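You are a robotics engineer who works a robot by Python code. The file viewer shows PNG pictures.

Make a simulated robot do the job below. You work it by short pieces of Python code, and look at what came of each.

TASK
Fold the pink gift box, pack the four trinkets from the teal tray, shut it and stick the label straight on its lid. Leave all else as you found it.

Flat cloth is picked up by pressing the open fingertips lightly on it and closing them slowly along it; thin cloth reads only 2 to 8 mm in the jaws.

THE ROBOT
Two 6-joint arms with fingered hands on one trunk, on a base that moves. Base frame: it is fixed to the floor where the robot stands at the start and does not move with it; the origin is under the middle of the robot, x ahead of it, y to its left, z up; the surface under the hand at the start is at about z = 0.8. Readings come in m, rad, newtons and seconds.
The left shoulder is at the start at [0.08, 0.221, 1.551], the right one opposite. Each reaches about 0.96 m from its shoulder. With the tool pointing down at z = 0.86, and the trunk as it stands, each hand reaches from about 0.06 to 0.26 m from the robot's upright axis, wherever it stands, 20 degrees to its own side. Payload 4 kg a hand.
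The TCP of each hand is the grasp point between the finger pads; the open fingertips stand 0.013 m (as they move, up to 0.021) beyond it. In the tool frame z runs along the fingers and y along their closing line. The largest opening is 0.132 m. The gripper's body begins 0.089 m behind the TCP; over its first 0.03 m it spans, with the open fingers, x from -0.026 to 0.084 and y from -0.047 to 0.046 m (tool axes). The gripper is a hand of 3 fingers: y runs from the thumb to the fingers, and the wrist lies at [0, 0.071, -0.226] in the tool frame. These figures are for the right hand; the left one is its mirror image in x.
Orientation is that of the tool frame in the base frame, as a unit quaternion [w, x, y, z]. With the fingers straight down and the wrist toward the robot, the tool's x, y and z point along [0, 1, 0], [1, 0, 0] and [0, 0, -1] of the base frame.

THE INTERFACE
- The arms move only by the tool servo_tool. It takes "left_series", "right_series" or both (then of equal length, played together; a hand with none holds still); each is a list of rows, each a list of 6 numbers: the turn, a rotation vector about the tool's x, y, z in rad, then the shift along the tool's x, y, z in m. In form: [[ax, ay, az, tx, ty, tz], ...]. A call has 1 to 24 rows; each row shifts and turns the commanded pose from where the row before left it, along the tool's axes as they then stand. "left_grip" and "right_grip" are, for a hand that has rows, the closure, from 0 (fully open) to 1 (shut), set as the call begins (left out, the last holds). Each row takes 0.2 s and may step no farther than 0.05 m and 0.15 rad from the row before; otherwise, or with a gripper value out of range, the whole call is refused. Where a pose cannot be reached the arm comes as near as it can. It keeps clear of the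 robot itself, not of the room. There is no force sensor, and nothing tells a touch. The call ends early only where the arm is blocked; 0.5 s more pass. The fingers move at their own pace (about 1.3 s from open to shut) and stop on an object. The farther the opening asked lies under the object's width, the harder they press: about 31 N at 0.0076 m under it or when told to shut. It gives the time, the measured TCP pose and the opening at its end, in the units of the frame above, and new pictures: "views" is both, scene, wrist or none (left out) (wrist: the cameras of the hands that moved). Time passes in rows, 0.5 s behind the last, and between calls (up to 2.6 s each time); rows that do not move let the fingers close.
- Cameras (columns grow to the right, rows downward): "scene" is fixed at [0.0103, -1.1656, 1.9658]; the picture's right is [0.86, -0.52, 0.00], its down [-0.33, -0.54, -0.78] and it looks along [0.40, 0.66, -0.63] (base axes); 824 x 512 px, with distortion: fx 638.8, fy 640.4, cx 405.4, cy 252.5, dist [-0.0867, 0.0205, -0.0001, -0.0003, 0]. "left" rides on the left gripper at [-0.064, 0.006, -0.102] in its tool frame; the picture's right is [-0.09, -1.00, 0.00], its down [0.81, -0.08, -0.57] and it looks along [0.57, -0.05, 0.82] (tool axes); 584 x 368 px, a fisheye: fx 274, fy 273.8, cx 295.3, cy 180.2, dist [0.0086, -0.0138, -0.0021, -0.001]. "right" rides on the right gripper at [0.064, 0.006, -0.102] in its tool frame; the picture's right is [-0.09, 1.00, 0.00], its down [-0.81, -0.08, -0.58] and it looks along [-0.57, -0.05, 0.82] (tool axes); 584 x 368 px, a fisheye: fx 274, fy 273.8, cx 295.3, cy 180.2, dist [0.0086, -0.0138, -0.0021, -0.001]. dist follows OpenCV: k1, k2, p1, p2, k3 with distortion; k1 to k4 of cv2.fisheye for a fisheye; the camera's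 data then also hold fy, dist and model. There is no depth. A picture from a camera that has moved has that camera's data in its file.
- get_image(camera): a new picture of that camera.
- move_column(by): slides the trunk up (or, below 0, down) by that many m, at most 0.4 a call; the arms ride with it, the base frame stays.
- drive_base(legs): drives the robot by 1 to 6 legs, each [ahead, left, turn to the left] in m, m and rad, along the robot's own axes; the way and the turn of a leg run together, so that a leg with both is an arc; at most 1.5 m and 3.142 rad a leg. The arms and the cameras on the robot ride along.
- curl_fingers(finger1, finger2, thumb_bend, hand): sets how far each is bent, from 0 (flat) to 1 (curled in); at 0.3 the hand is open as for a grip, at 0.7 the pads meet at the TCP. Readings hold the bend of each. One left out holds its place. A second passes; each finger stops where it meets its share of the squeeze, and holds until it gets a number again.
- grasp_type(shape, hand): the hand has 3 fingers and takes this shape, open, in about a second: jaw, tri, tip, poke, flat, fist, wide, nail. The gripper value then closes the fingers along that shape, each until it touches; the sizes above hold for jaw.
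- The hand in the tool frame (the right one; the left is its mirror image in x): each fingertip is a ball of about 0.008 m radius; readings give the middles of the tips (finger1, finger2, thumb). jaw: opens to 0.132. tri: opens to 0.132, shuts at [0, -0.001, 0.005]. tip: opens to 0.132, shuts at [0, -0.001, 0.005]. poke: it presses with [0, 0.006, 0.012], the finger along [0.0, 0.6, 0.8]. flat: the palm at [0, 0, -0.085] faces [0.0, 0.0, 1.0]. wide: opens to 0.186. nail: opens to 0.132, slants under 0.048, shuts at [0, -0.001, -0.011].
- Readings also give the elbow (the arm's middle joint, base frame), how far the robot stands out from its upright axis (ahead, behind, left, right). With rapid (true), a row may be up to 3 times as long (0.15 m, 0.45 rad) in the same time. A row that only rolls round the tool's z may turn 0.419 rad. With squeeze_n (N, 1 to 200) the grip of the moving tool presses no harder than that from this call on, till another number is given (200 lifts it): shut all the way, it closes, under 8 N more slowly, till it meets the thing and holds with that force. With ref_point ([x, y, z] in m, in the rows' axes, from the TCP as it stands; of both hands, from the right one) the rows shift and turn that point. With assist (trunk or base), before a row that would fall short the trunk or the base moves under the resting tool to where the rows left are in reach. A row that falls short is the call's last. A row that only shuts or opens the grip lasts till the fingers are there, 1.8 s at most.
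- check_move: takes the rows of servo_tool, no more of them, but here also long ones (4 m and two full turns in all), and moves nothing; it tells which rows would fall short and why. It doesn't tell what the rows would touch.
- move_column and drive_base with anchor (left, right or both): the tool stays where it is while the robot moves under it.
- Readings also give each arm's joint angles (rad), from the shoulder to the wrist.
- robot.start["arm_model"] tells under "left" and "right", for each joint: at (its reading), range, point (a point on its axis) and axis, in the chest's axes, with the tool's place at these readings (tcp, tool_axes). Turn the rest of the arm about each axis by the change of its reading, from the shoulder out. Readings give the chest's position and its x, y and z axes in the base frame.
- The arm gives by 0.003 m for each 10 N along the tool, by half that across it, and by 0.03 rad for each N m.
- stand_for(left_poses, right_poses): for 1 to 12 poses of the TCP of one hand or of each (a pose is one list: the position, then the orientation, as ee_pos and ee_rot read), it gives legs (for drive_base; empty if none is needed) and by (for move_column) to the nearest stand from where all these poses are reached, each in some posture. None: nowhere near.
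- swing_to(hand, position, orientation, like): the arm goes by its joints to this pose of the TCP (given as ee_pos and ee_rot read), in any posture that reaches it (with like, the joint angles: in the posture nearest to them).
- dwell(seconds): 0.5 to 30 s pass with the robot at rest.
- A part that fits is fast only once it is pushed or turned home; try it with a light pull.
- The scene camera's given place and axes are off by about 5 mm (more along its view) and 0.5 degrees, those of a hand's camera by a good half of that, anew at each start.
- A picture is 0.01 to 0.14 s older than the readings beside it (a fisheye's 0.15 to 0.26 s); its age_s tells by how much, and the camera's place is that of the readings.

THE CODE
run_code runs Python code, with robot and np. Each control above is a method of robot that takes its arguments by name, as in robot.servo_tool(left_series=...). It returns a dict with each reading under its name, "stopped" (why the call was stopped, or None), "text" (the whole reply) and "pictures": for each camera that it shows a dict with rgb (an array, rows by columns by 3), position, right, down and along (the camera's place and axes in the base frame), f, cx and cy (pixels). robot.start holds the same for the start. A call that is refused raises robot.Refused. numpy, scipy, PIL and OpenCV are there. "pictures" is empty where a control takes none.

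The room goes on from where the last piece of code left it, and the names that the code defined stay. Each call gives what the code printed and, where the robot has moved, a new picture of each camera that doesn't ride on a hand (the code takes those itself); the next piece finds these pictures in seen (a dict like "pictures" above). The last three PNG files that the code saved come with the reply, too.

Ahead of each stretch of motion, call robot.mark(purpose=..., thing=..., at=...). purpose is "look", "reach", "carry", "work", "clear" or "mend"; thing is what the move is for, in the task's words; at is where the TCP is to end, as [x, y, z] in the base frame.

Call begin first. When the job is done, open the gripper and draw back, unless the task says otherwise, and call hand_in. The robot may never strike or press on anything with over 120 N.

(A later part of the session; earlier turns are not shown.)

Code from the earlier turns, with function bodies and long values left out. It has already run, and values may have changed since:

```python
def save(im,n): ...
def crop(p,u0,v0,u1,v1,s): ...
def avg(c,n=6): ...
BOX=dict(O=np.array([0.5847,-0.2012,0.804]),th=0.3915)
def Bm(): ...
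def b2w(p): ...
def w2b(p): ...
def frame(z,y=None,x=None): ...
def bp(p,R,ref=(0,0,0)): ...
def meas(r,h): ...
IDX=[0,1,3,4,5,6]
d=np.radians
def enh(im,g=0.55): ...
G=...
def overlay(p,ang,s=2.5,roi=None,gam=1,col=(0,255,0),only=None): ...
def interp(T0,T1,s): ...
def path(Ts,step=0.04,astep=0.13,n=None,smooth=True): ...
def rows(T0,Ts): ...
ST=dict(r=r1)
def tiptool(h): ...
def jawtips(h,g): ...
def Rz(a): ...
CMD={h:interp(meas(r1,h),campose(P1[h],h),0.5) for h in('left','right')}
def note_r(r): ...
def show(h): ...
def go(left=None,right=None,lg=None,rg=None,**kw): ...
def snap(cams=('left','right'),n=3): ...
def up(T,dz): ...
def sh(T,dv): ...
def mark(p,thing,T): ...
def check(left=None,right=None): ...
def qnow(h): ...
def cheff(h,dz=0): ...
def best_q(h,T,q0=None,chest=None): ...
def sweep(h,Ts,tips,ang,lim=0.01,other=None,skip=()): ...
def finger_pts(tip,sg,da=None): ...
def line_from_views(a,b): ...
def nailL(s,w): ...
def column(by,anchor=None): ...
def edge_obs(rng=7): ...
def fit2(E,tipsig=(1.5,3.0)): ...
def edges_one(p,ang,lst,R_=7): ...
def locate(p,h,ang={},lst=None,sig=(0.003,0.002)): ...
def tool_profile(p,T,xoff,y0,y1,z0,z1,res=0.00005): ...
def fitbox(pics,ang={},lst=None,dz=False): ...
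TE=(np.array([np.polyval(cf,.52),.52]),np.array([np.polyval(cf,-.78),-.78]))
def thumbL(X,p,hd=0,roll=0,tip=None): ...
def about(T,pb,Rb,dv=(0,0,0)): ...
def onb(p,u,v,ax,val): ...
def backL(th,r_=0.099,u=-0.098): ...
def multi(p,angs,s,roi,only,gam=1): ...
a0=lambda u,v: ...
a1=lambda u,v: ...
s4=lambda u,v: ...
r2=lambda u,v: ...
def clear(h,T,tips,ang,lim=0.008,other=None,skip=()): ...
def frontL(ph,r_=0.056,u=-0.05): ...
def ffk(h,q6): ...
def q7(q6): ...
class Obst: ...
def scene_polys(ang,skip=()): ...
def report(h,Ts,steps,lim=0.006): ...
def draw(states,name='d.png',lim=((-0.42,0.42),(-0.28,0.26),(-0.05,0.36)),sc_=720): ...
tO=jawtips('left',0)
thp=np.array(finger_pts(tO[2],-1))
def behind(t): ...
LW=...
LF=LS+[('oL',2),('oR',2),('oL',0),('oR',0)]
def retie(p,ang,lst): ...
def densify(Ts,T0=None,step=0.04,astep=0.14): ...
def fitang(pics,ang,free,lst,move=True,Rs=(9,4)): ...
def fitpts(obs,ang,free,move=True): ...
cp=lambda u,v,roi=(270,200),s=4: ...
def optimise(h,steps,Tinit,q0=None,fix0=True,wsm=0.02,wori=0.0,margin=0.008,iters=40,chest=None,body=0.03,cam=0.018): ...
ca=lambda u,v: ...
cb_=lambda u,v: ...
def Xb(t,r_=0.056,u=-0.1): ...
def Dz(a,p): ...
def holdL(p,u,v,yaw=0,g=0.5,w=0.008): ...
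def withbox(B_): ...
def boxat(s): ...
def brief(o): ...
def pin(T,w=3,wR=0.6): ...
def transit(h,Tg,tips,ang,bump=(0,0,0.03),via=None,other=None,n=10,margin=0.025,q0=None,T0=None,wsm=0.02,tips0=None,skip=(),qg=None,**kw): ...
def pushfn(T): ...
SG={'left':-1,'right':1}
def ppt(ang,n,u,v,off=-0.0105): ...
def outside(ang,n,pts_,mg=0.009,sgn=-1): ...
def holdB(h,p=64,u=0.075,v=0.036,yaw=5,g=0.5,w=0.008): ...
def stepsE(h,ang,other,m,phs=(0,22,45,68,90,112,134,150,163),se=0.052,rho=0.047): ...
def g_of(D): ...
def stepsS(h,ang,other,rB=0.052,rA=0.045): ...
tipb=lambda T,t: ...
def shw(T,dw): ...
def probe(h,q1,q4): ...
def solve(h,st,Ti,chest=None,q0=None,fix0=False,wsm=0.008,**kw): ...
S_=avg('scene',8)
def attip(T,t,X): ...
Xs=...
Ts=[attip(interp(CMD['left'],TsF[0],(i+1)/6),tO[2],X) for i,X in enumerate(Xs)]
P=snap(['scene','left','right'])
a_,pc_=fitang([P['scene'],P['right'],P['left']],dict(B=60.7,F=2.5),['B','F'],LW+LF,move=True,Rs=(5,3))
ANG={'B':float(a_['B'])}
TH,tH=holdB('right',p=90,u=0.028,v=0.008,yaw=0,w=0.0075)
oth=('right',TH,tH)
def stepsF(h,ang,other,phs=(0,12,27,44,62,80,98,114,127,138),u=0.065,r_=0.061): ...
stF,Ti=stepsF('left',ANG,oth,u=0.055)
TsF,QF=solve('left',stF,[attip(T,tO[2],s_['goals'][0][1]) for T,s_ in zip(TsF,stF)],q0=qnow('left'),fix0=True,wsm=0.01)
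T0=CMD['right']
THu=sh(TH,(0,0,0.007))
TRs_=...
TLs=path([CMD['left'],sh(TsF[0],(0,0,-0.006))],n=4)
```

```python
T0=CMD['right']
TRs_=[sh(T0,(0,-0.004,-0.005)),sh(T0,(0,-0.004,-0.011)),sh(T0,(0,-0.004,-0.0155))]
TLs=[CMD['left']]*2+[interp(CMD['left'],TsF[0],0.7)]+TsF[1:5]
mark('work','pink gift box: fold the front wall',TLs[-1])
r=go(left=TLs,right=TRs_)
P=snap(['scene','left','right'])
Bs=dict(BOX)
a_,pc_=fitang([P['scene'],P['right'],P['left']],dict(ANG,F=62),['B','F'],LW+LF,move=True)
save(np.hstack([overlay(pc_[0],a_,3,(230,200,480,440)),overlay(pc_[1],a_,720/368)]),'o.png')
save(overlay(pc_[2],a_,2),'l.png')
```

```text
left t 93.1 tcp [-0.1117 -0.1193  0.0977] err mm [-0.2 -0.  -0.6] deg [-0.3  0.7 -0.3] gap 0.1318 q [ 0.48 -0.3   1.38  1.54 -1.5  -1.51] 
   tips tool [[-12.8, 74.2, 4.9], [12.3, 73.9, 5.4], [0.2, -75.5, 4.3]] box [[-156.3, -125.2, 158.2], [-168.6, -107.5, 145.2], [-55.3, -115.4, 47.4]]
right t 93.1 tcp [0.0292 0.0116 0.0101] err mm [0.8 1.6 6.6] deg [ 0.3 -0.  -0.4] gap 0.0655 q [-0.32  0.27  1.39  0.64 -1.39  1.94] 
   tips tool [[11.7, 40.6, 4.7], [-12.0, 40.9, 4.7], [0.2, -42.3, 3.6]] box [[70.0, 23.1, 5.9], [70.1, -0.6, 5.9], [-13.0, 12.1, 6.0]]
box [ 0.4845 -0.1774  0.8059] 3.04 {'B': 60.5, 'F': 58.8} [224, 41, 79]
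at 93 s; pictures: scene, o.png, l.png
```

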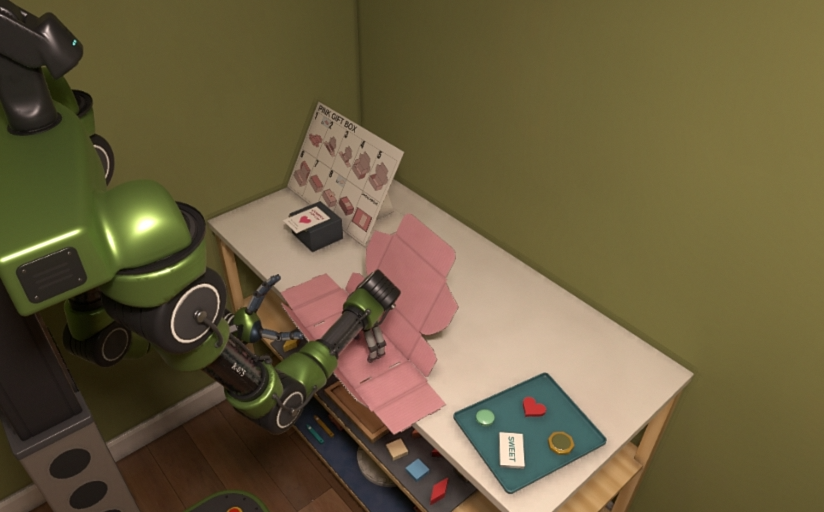

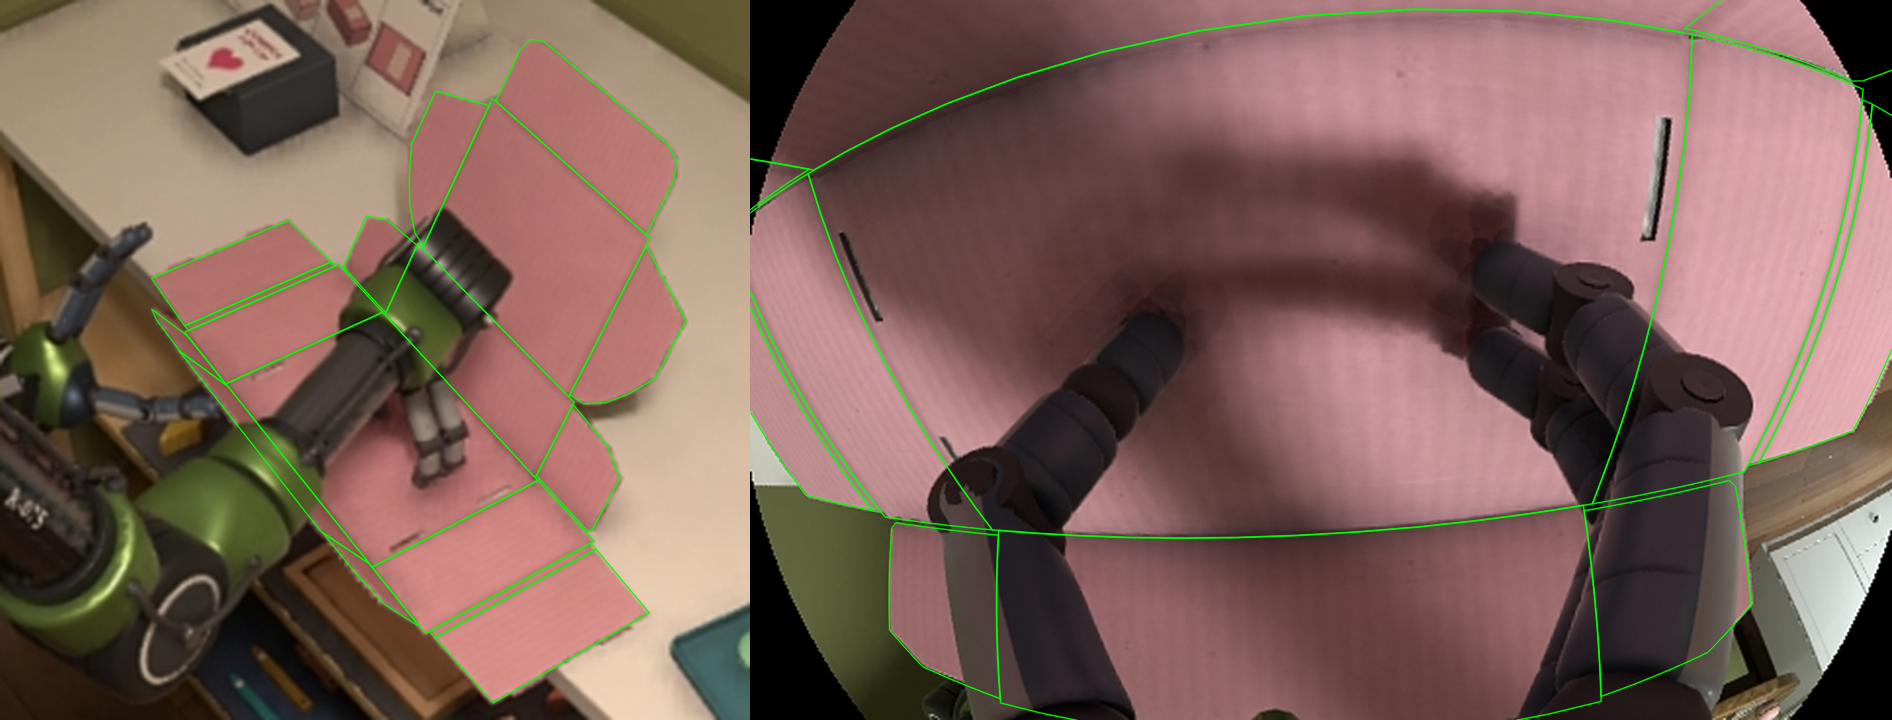

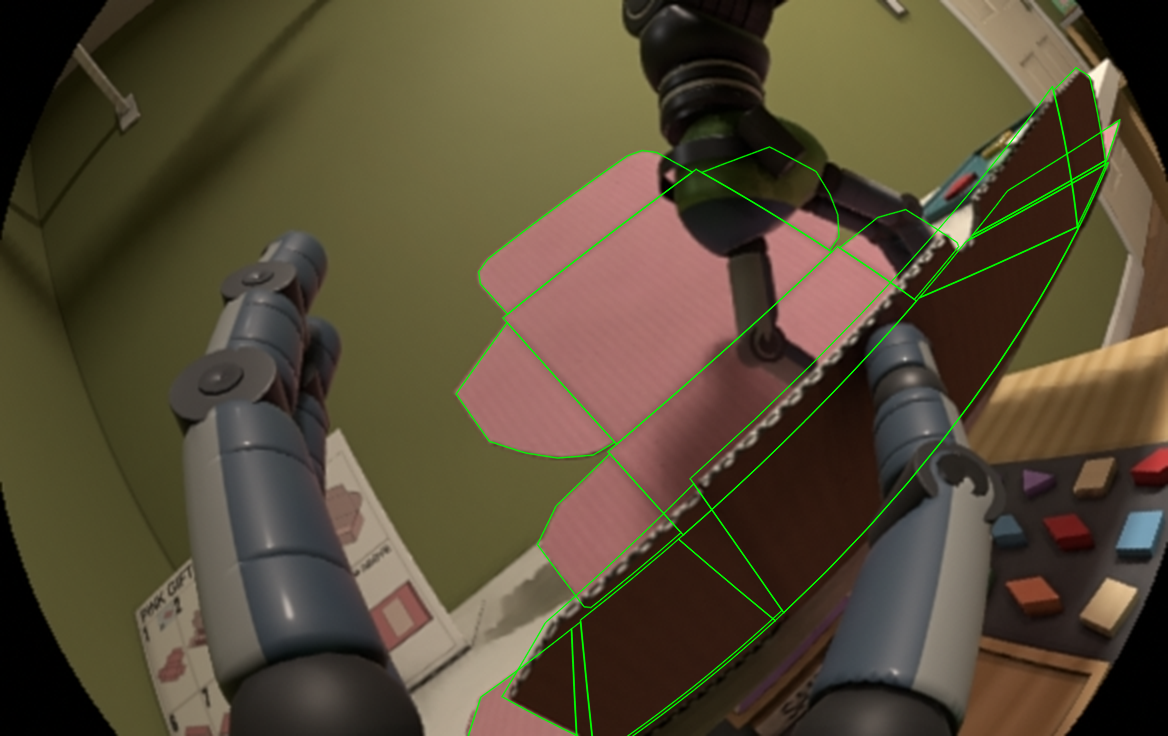

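```python
phs=(74,90,105,118,129,136,141)
stF2,_=stepsF('left',ANG,oth,phs=phs,u=0.055)
Ti=[attip(interp(TsF[int(min(8,np.interp(p_,(0,12,27,44,62,80,98,114,127,138),range(10))))],TsF[-1],0.0),tO[2],s_['goals'][0][1]) for p_,s_ in zip(phs,stF2)]
TsF2,QF2=solve('left',stF2,Ti,q0=qnow('left'),fix0=True,wsm=0.01)
mark('work','pink gift box: fold the front wall',TsF2[-1])
r=go(left=TsF2);show('right')
P=snap(['scene','left','right'])
a_,pc_=fitang([P['scene'],P['right'],P['left']],dict(ANG,F=138),['B','F','eFL','eFR'],LW+LF,move=True)
save(np.hstack([overlay(pc_[0],a_,3,(230,200,480,440)),overlay(pc_[1],a_,720/368)]),'o.png')
save(overlay(pc_[2],a_,2),'l.png')
```

```text
cost 0.00000 goal err 0.0000 q end [ 0.33 -0.16  1.38  1.45 -1.31 -1.46] margin 0.53 max turn 0.04
    F:th_tip=2@0
left t 95.3 tcp [-0.102  -0.0421  0.108 ] err mm [-0.5 -0.4  2.7] deg [ 0.1 -0.2 -0.4] gap 0.1311 q [ 0.33 -0.16  1.38  1.46 -1.32 -1.46] 
   tips tool [[-12.8, 74.2, 4.9], [12.3, 73.9, 5.4], [0.2, -72.3, 5.2]] box [[-135.9, -49.7, 175.0], [-150.2, -31.8, 164.7], [-56.3, -36.2, 52.0]]
right t 95.3 tcp [0.0289 0.0107 0.0106] err mm [0.4 1.9 7.1] deg [ 0.2  0.6 -0.5] gap 0.0658 q [-0.32  0.27  1.39  0.64 -1.39  1.94] 
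   tips tool [[11.7, 40.6, 4.7], [-12.0, 40.9, 4.7], [0.1, -42.3, 5.1]] box [[69.5, 22.4, 6.0], [69.9, -1.3, 6.0], [-13.3, 10.8, 5.4]]
box [ 0.4849 -0.1775  0.8059] 2.82 {'B': 60.5, 'F': 137.1, 'eFL': -1.2, 'eFR': -3.0} [213, 51, 110]
at 95 s; pictures: scene, o.png, l.png
```

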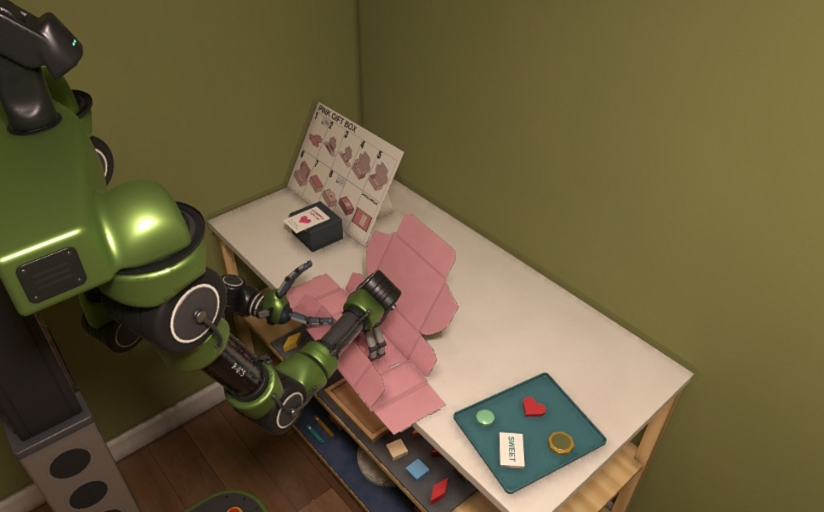

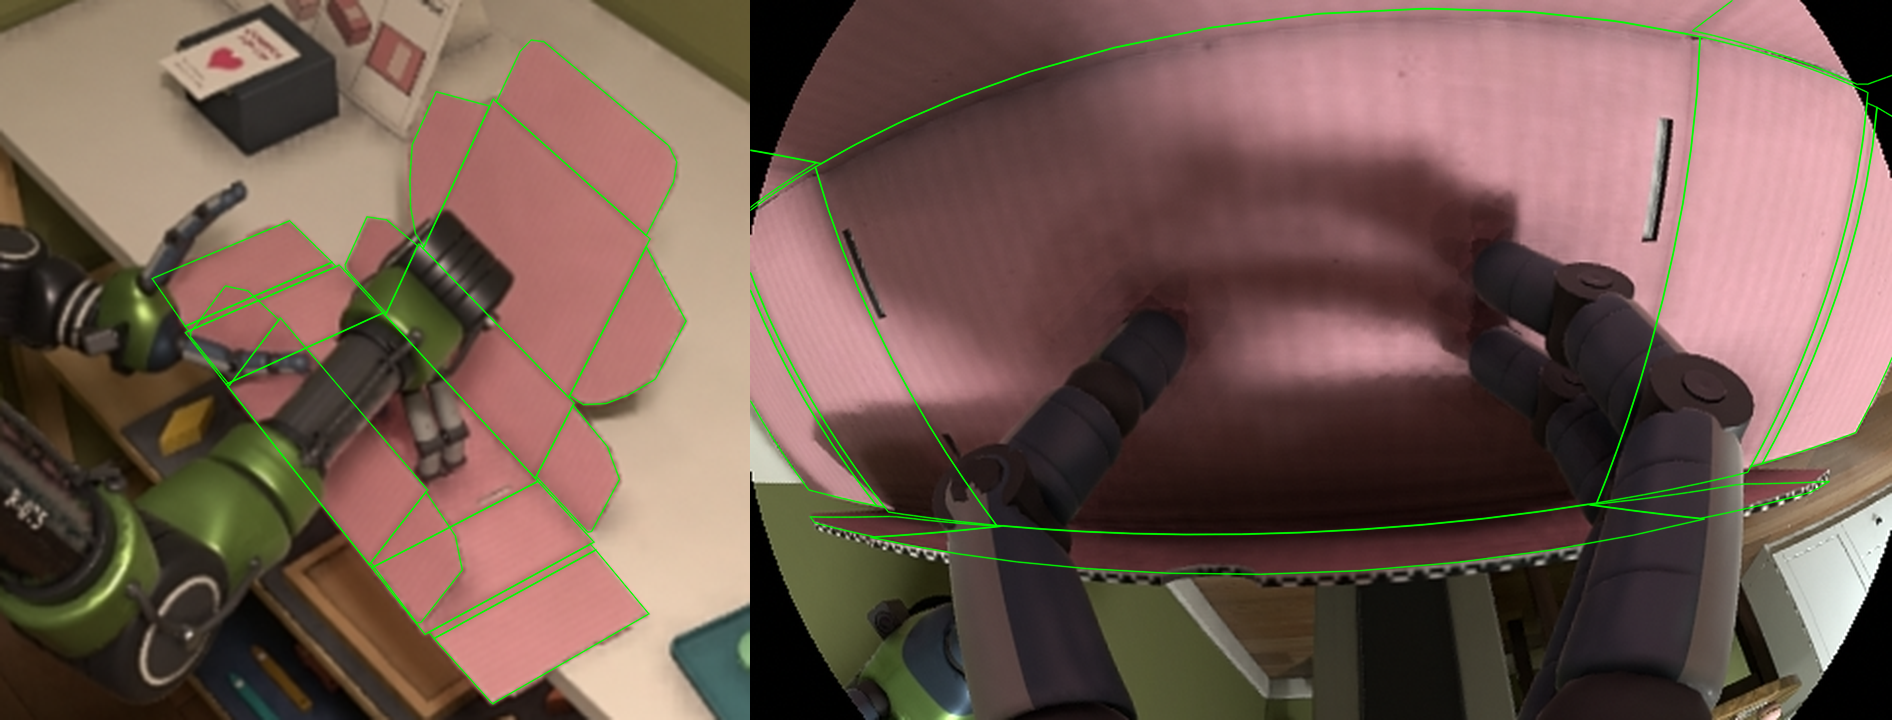

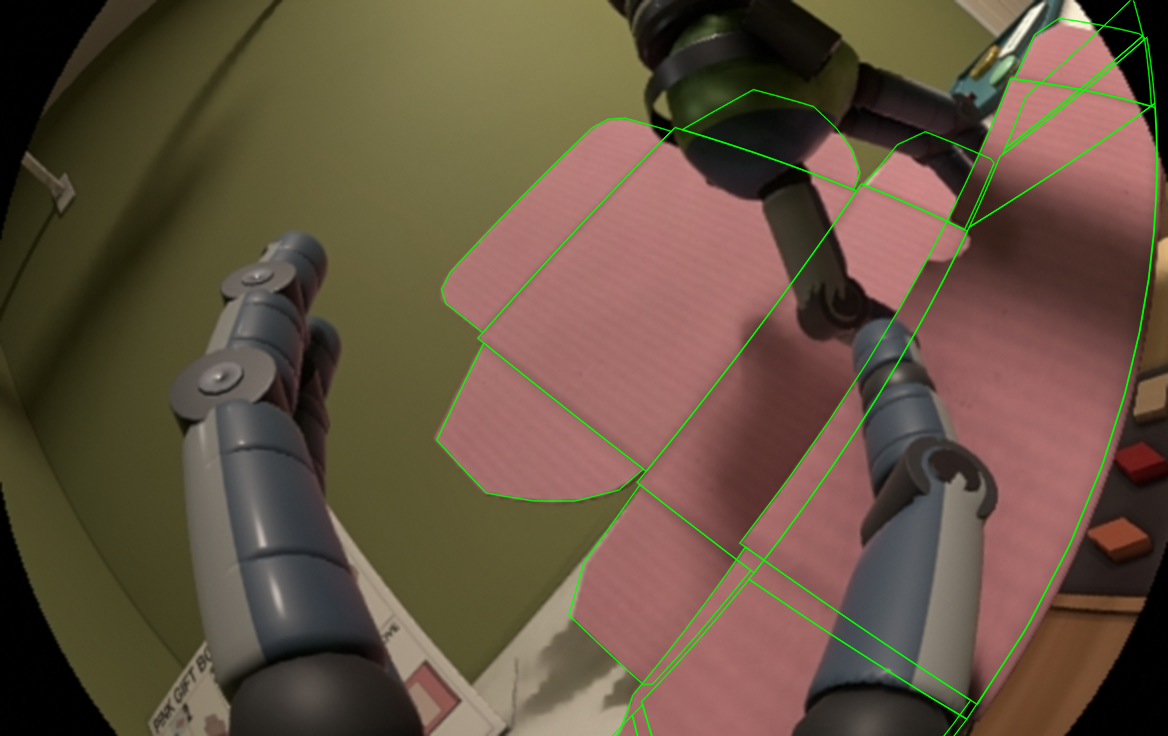

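```python
r=robot.dwell(seconds=6);note_r(r);show('left')
phs=(130,116,100,84,70,58)
stF3,_=stepsF('left',ANG,oth,phs=phs,u=0.055)
for s_,uu in zip(stF3,(0.055,0.058,0.065,0.075,0.088,0.10)): s_['goals']=[(tO[2],ppt(s_['ang'],'F',-uu,-G['b']-0.06),2)]
Ti=[attip(CMD['left'],tO[2],s_['goals'][0][1]) for s_ in stF3]
TsF3,QF3=solve('left',stF3,Ti,q0=qnow('left'),fix0=True,wsm=0.01)
mark('clear','pink gift box: front wall',TsF3[-1])
r=go(left=TsF3);show('right')
P=snap(['scene','left','right'])
a_,pc_=fitang([P['scene'],P['right'],P['left']],dict(ANG,F=75),['B','F','eFL','eFR'],LW+LF,move=False,Rs=(20,14,9,4))
save(np.hstack([overlay(pc_[0],a_,3,(230,200,480,440)),overlay(pc_[1],a_,720/368)]),'o.png')
save(overlay(pc_[2],a_,2),'l.png')
```

```text
left t 101.3 tcp [-0.1021 -0.0422  0.1086] err mm [-0.6  0.3  3.3] deg [ 0.2 -0.2 -0.4] gap 0.132 q [ 0.33 -0.16  1.38  1.46 -1.31 -1.46] 
   tips tool [[-12.8, 74.2, 4.9], [12.3, 73.9, 5.4], [0.5, -75.1, 4.1]] box [[-135.8, -50.1, 175.6], [-150.2, -32.2, 165.4], [-55.6, -36.4, 49.8]]
cost 0.00000 goal err 0.0000 q end [ 0.6  -0.15  1.45  1.22 -1.74 -1.56] margin 0.26 max turn 0.06
    F:th_tip=2@2 eFL:th_2=7@5
left t 103.1 tcp [-0.1412 -0.1152  0.11  ] err mm [-1.6 -0.6  1. ] deg [-0.1  0.   0.2] gap 0.132 q [ 0.6  -0.16  1.46  1.22 -1.74 -1.56] 
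   tips tool [[-12.8, 74.2, 4.9], [12.3, 73.9, 5.4], [0.5, -75.1, 4.1]] box [[-167.8, -117.1, 180.6], [-179.1, -96.4, 172.0], [-101.7, -118.1, 46.0]]
right t 103.1 tcp [0.0288 0.0104 0.0105] err mm [0.4 1.9 7. ] deg [ 0.2  0.4 -0.4] gap 0.0663 q [-0.32  0.27  1.39  0.64 -1.39  1.94] 
   tips tool [[11.7, 40.6, 4.7], [-12.0, 40.9, 4.7], [-0.3, -42.3, 3.7]] box [[69.3, 22.4, 6.0], [69.8, -1.3, 5.9], [-13.5, 9.9, 6.6]]
box [ 0.4849 -0.1775  0.8059] 2.82 {'B': 60.4, 'F': 81.0, 'eFL': 2.4, 'eFR': -0.3} [189, 45, 93]
at 103 s; pictures: scene, o.png, l.png
```

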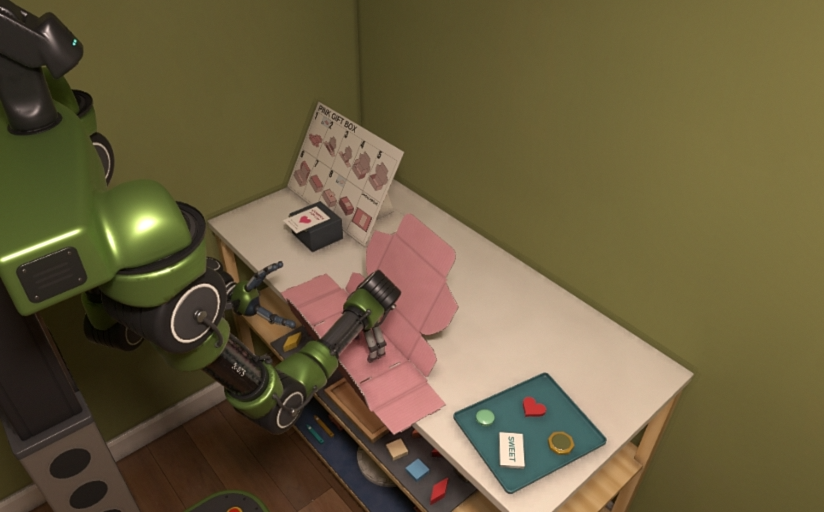

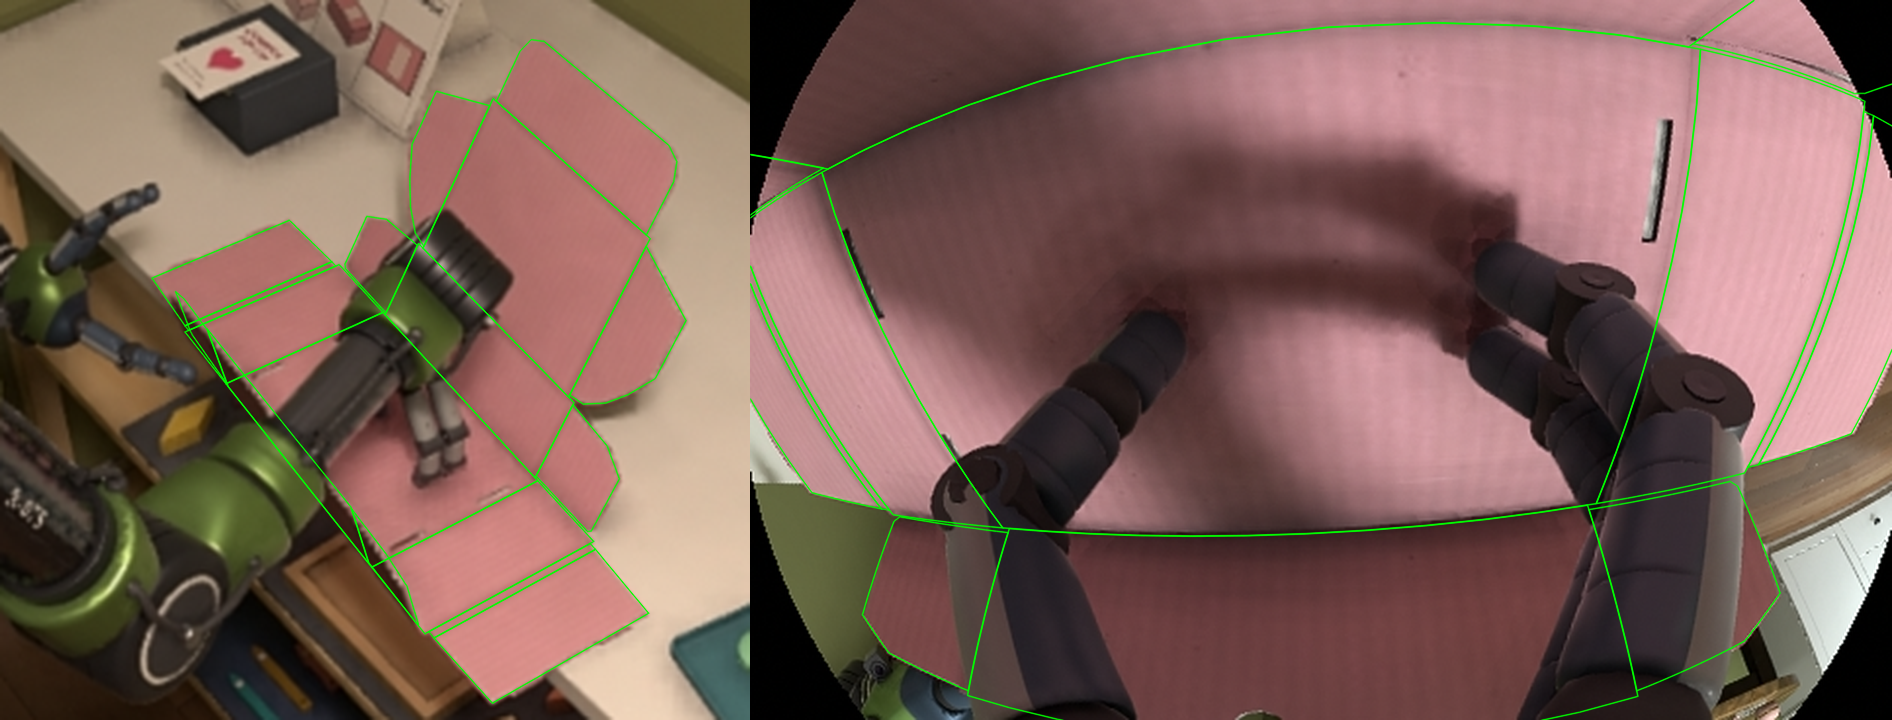

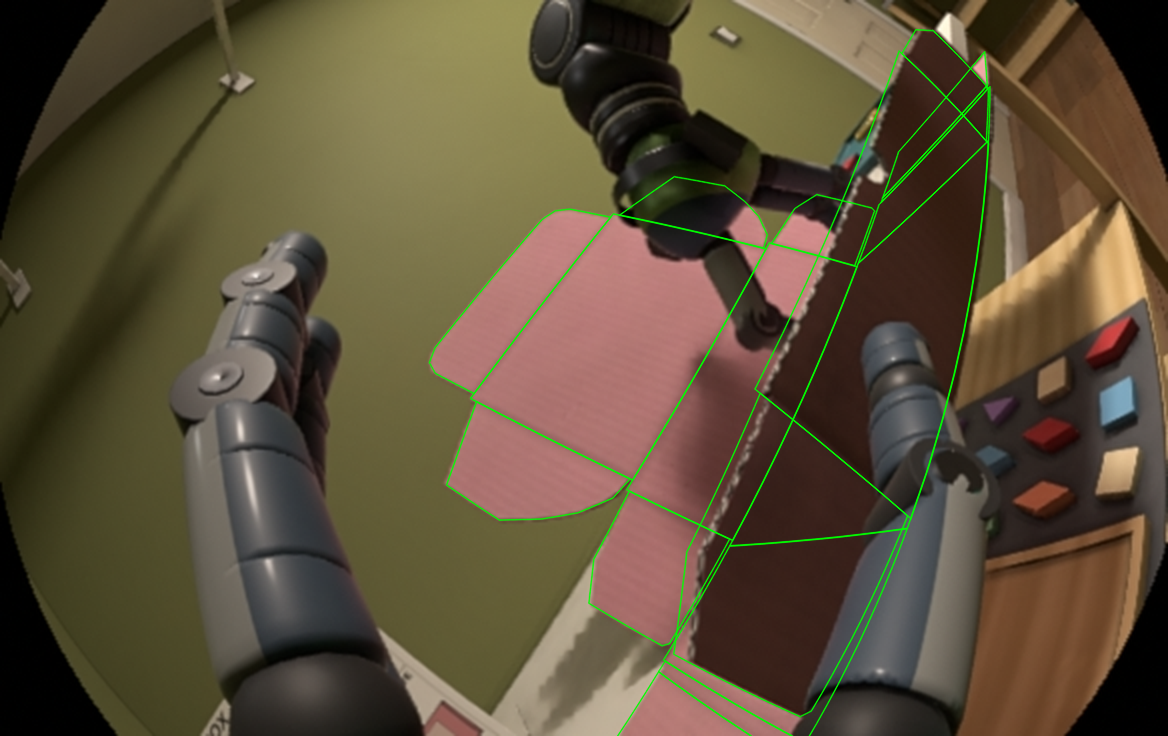

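```python
ANG={'B':60.5,'F':80.0}
oth=('right',meas(ST['r'],'right'),tiptool('right'))
def stepsE(h,ang,other,m,phs=(0,18,40,64,88,112,134,150,164),se=0.058,rho=0.022,wa=None):
    s=SG[h];t=jawtips(h,0);st=[];Ti=[];n='e'+m+h[0].upper();f=-1 if m=='F' else 1
    for ph in phs:
        a=dict(ang);a[n]=ph
        if wa is not None: a[m]=float(np.interp(ph,*wa))
        X=ppt(a,n,s*(G['ae']+se),f*(G['b']+rho))
        st.append(dict(tips=t,ang=a,other=other,goals=[(t[2],X,2)],fn=outside(a,n,thp[1:3],np.array([0.016,0.012])),touch={('th_tip',n):0,('th_2',n):0,('th_1',n):0.004}))
        yw=np.interp(ph,[0,163],[45,100] if m=='F' else [105,60]);p=15
        Ti.append(bp(X,Rz(s*yw)@frame([0,np.cos(d(p)),-np.sin(d(p))],y=[0,0,1]),t[2]))
    return st,Ti
stE,Ti=stepsE('left',ANG,oth,'F',wa=([0,20,90,164],[80,86,82,73]))
TsE,QE=solve('left',stE,Ti,q0=qnow('left'),wsm=0.008);print(QE.round(2))
TE0=sh(TsE[0],(0,-0.012,0.002))
TLa=transit('left',TE0,tO,ANG,bump=(0,-0.01,0),n=5,margin=0.012,other=oth)
print(np.array([tipb(T,tO[2]) for T in TLa+TsE]).round(3))
Ts=densify(TLa+TsE,CMD['left'],astep=0.148);print(len(Ts));check(left=Ts)
draw([(stE[i]['ang'],[('left',TsE[i],tO),oth]) for i in (0,4,8)],sc_=600)
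```

```text
cost 0.00000 goal err 0.0000 q end [ 0.19  0.05  1.6   0.7  -1.72 -1.74] margin 0.18 max turn 0.09
    eFL:th_tip=2@0
[[ 0.41 -0.03  1.77  0.52 -1.83 -1.45]
 [ 0.39 -0.01  1.75  0.52 -1.78 -1.47]
 [ 0.36  0.02  1.72  0.53 -1.73 -1.5 ]
 [ 0.32  0.03  1.69  0.56 -1.68 -1.53]
 [ 0.28  0.05  1.67  0.6  -1.65 -1.56]
 [ 0.24  0.05  1.64  0.64 -1.65 -1.61]
 [ 0.21  0.05  1.63  0.68 -1.67 -1.65]
 [ 0.2   0.05  1.61  0.69 -1.7  -1.7 ]
 [ 0.19  0.05  1.6   0.7  -1.72 -1.74]]
cost 0.00001 goal err 0.0000 q end [ 0.43 -0.06  1.8   0.52 -1.84 -1.46] margin 0.17 max turn 0.17
6 rows clear
[[-0.102 -0.118  0.037]
 [-0.109 -0.118  0.029]
 [-0.119 -0.116  0.023]
 [-0.134 -0.114  0.019]
 [-0.151 -0.109  0.019]
 [-0.172 -0.103  0.022]
 [-0.172 -0.091  0.02 ]
 [-0.173 -0.071  0.023]
 [-0.165 -0.05   0.025]
 [-0.149 -0.033  0.027]
 [-0.127 -0.023  0.03 ]
 [-0.102 -0.025  0.032]
 [-0.082 -0.035  0.033]
 [-0.069 -0.046  0.031]
 [-0.061 -0.059  0.029]]
15
every row is in reach
left fingertips at the last pose, as now bent (base frame): [[0.403, -0.148, 0.979], [0.427, -0.146, 0.981], [0.423, -0.118, 0.834]]
at 103 s; pictures: scene, d.png
```

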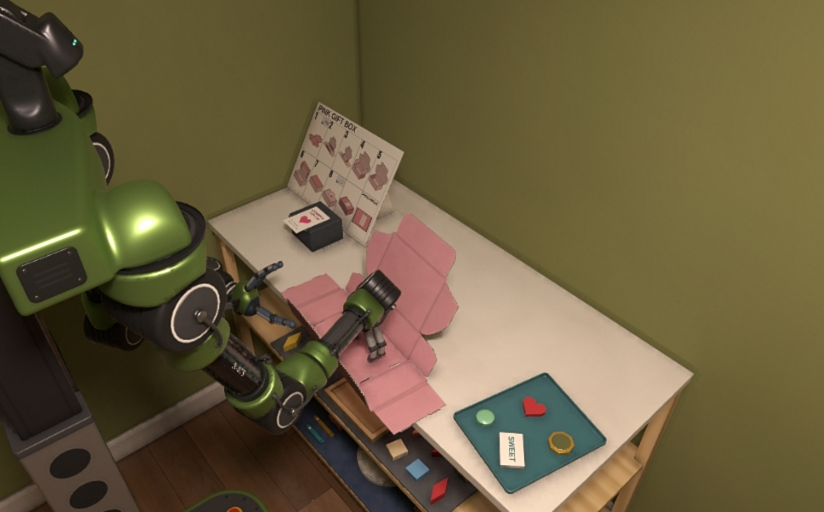

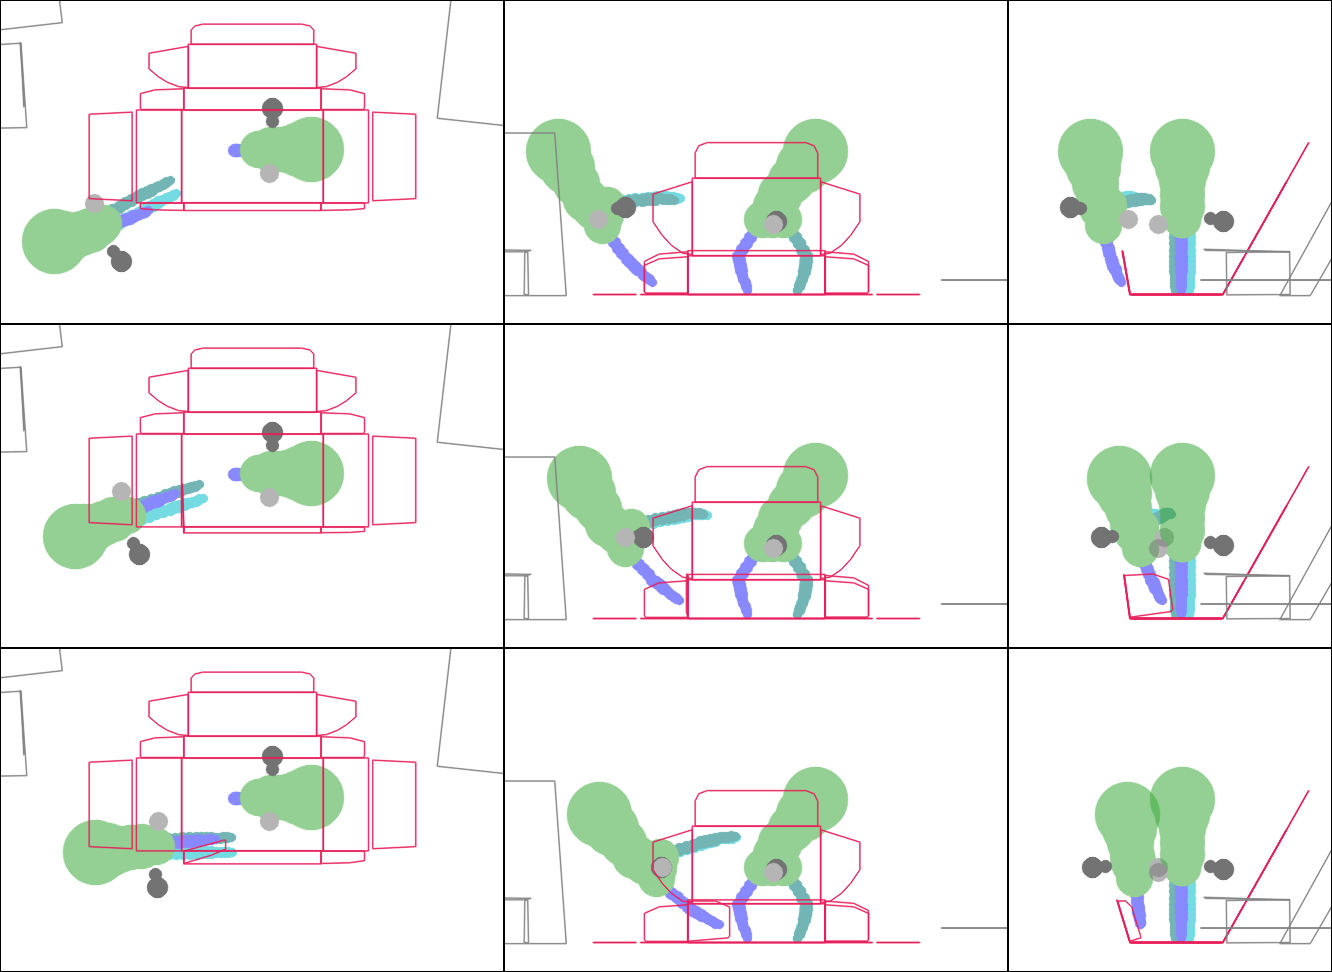

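```python
def look(ang,free,move=False,Rs=(14,9,4),lst=None,cams=('scene','right','left')):
    global P,pc_
    P=snap(['scene','left','right'])
    a_,pc=fitang([P[c] for c in cams],ang,free,lst or (LW+LF),move=move,Rs=Rs);pc_=dict(P);pc_.update(dict(zip(cams,pc)))
    save(np.hstack([overlay(pc_['scene'],a_,3,(230,200,480,440)),overlay(pc_['right'],a_,720/368)]),'o.png')
    save(overlay(pc_['left'],a_,2.2),'l.png');return a_
Ts=TLa+[TsE[0],interp(TsE[0],TsE[1],0.5)]+TsE[1:5]
mark('work','pink gift box: fold the front-left ear in',Ts[-1])
r=go(left=Ts);show('right')
a_=look(dict(ANG,eFL=88,F=82),['F','eFL'])
```

```text
left t 106.0 tcp [-0.1122 -0.0245  0.1038] err mm [-2.7 -1.6  1. ] deg [-0.   0.3 -0.2] gap 0.132 q [ 0.28  0.05  1.66  0.6  -1.66 -1.57] 
   tips tool [[-12.8, 74.2, 4.9], [12.3, 73.9, 5.4], [0.0, -75.8, 3.1]] box [[-82.7, -33.4, 172.7], [-90.2, -9.4, 174.0], [-130.9, -25.2, 30.3]]
right t 106.0 tcp [0.029  0.0104 0.0103] err mm [0.6 1.9 6.8] deg [ 0.3  0.6 -0.3] gap 0.0659 q [-0.32  0.27  1.39  0.64 -1.39  1.94] 
   tips tool [[11.7, 40.6, 4.7], [-12.0, 40.9, 4.7], [-0.3, -42.3, 3.7]] box [[69.5, 22.5, 5.7], [70.0, -1.2, 5.6], [-13.3, 9.8, 6.5]]
box [ 0.4849 -0.1775  0.8059] 2.82 {'B': 60.5, 'F': 81.7, 'eFL': 83.9} [182, 38, 80]
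at 106 s; pictures: scene, o.png, l.png
```

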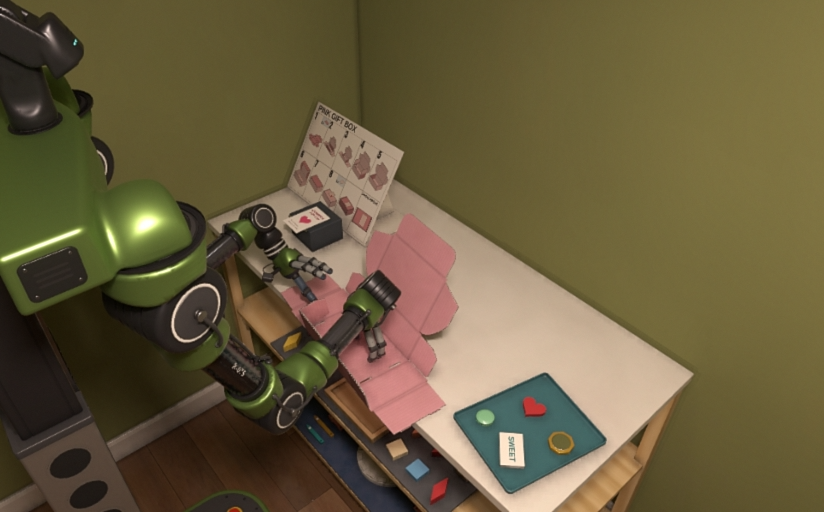

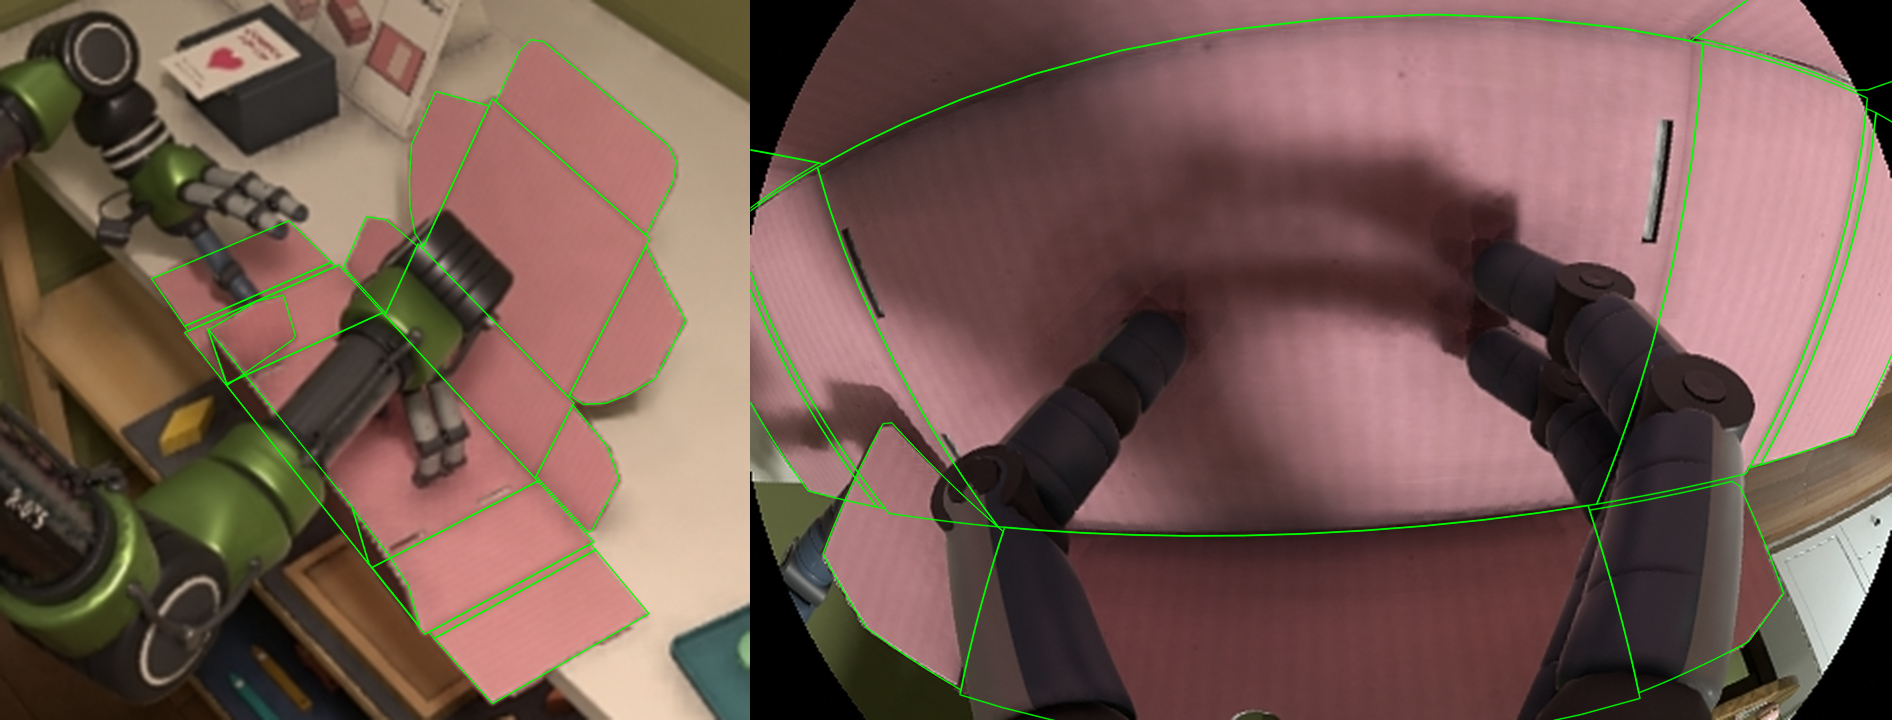

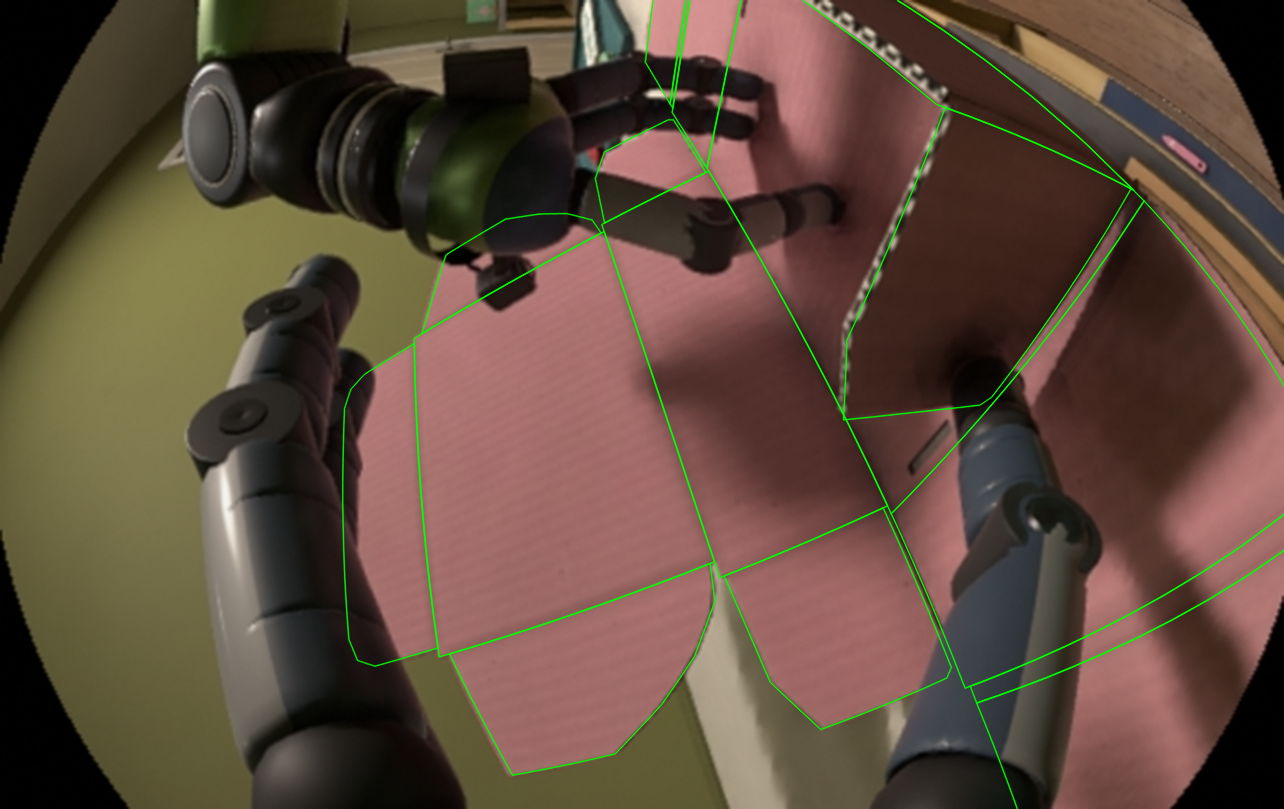

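```python
Ts=[shw(T,Bm()@np.array([0.002,0,0])) for T in TsE[5:8]]+[shw(interp(TsE[7],TsE[8],0.6),Bm()@np.array([0.002,0,0]))]
mark('work','pink gift box: fold the front-left ear in',Ts[-1])
r=go(left=Ts);show('right')
a_=look(dict(ANG,eFL=150,F=76),['F','eFL'],Rs=(20,14,9,4))
```

```text
left t 107.4 tcp [-0.0535 -0.0603  0.1049] err mm [-1.  -1.7  0.9] deg [ 0.1  0.3 -0.3] gap 0.1315 q [ 0.19  0.05  1.61  0.69 -1.71 -1.72] 
   tips tool [[-12.8, 74.2, 4.9], [12.3, 73.9, 5.4], [0.3, -74.1, 3.8]] box [[-33.7, -77.4, 175.7], [-34.8, -52.3, 177.2], [-64.0, -55.1, 31.6]]
right t 107.4 tcp [0.0289 0.0104 0.0106] err mm [0.5 1.9 7.1] deg [ 0.3  0.3 -0.3] gap 0.066 q [-0.32  0.27  1.4   0.64 -1.39  1.94] 
   tips tool [[12.5, 40.6, 5.7], [-12.0, 41.6, 5.9], [-0.3, -42.3, 3.7]] box [[69.4, 23.3, 5.2], [70.6, -1.2, 4.9], [-13.4, 9.8, 6.6]]
box [ 0.4849 -0.1775  0.8059] 2.82 {'B': 60.5, 'F': 68.5, 'eFL': 162.8} [184, 31, 36]
at 107 s; pictures: scene, o.png, l.png
```

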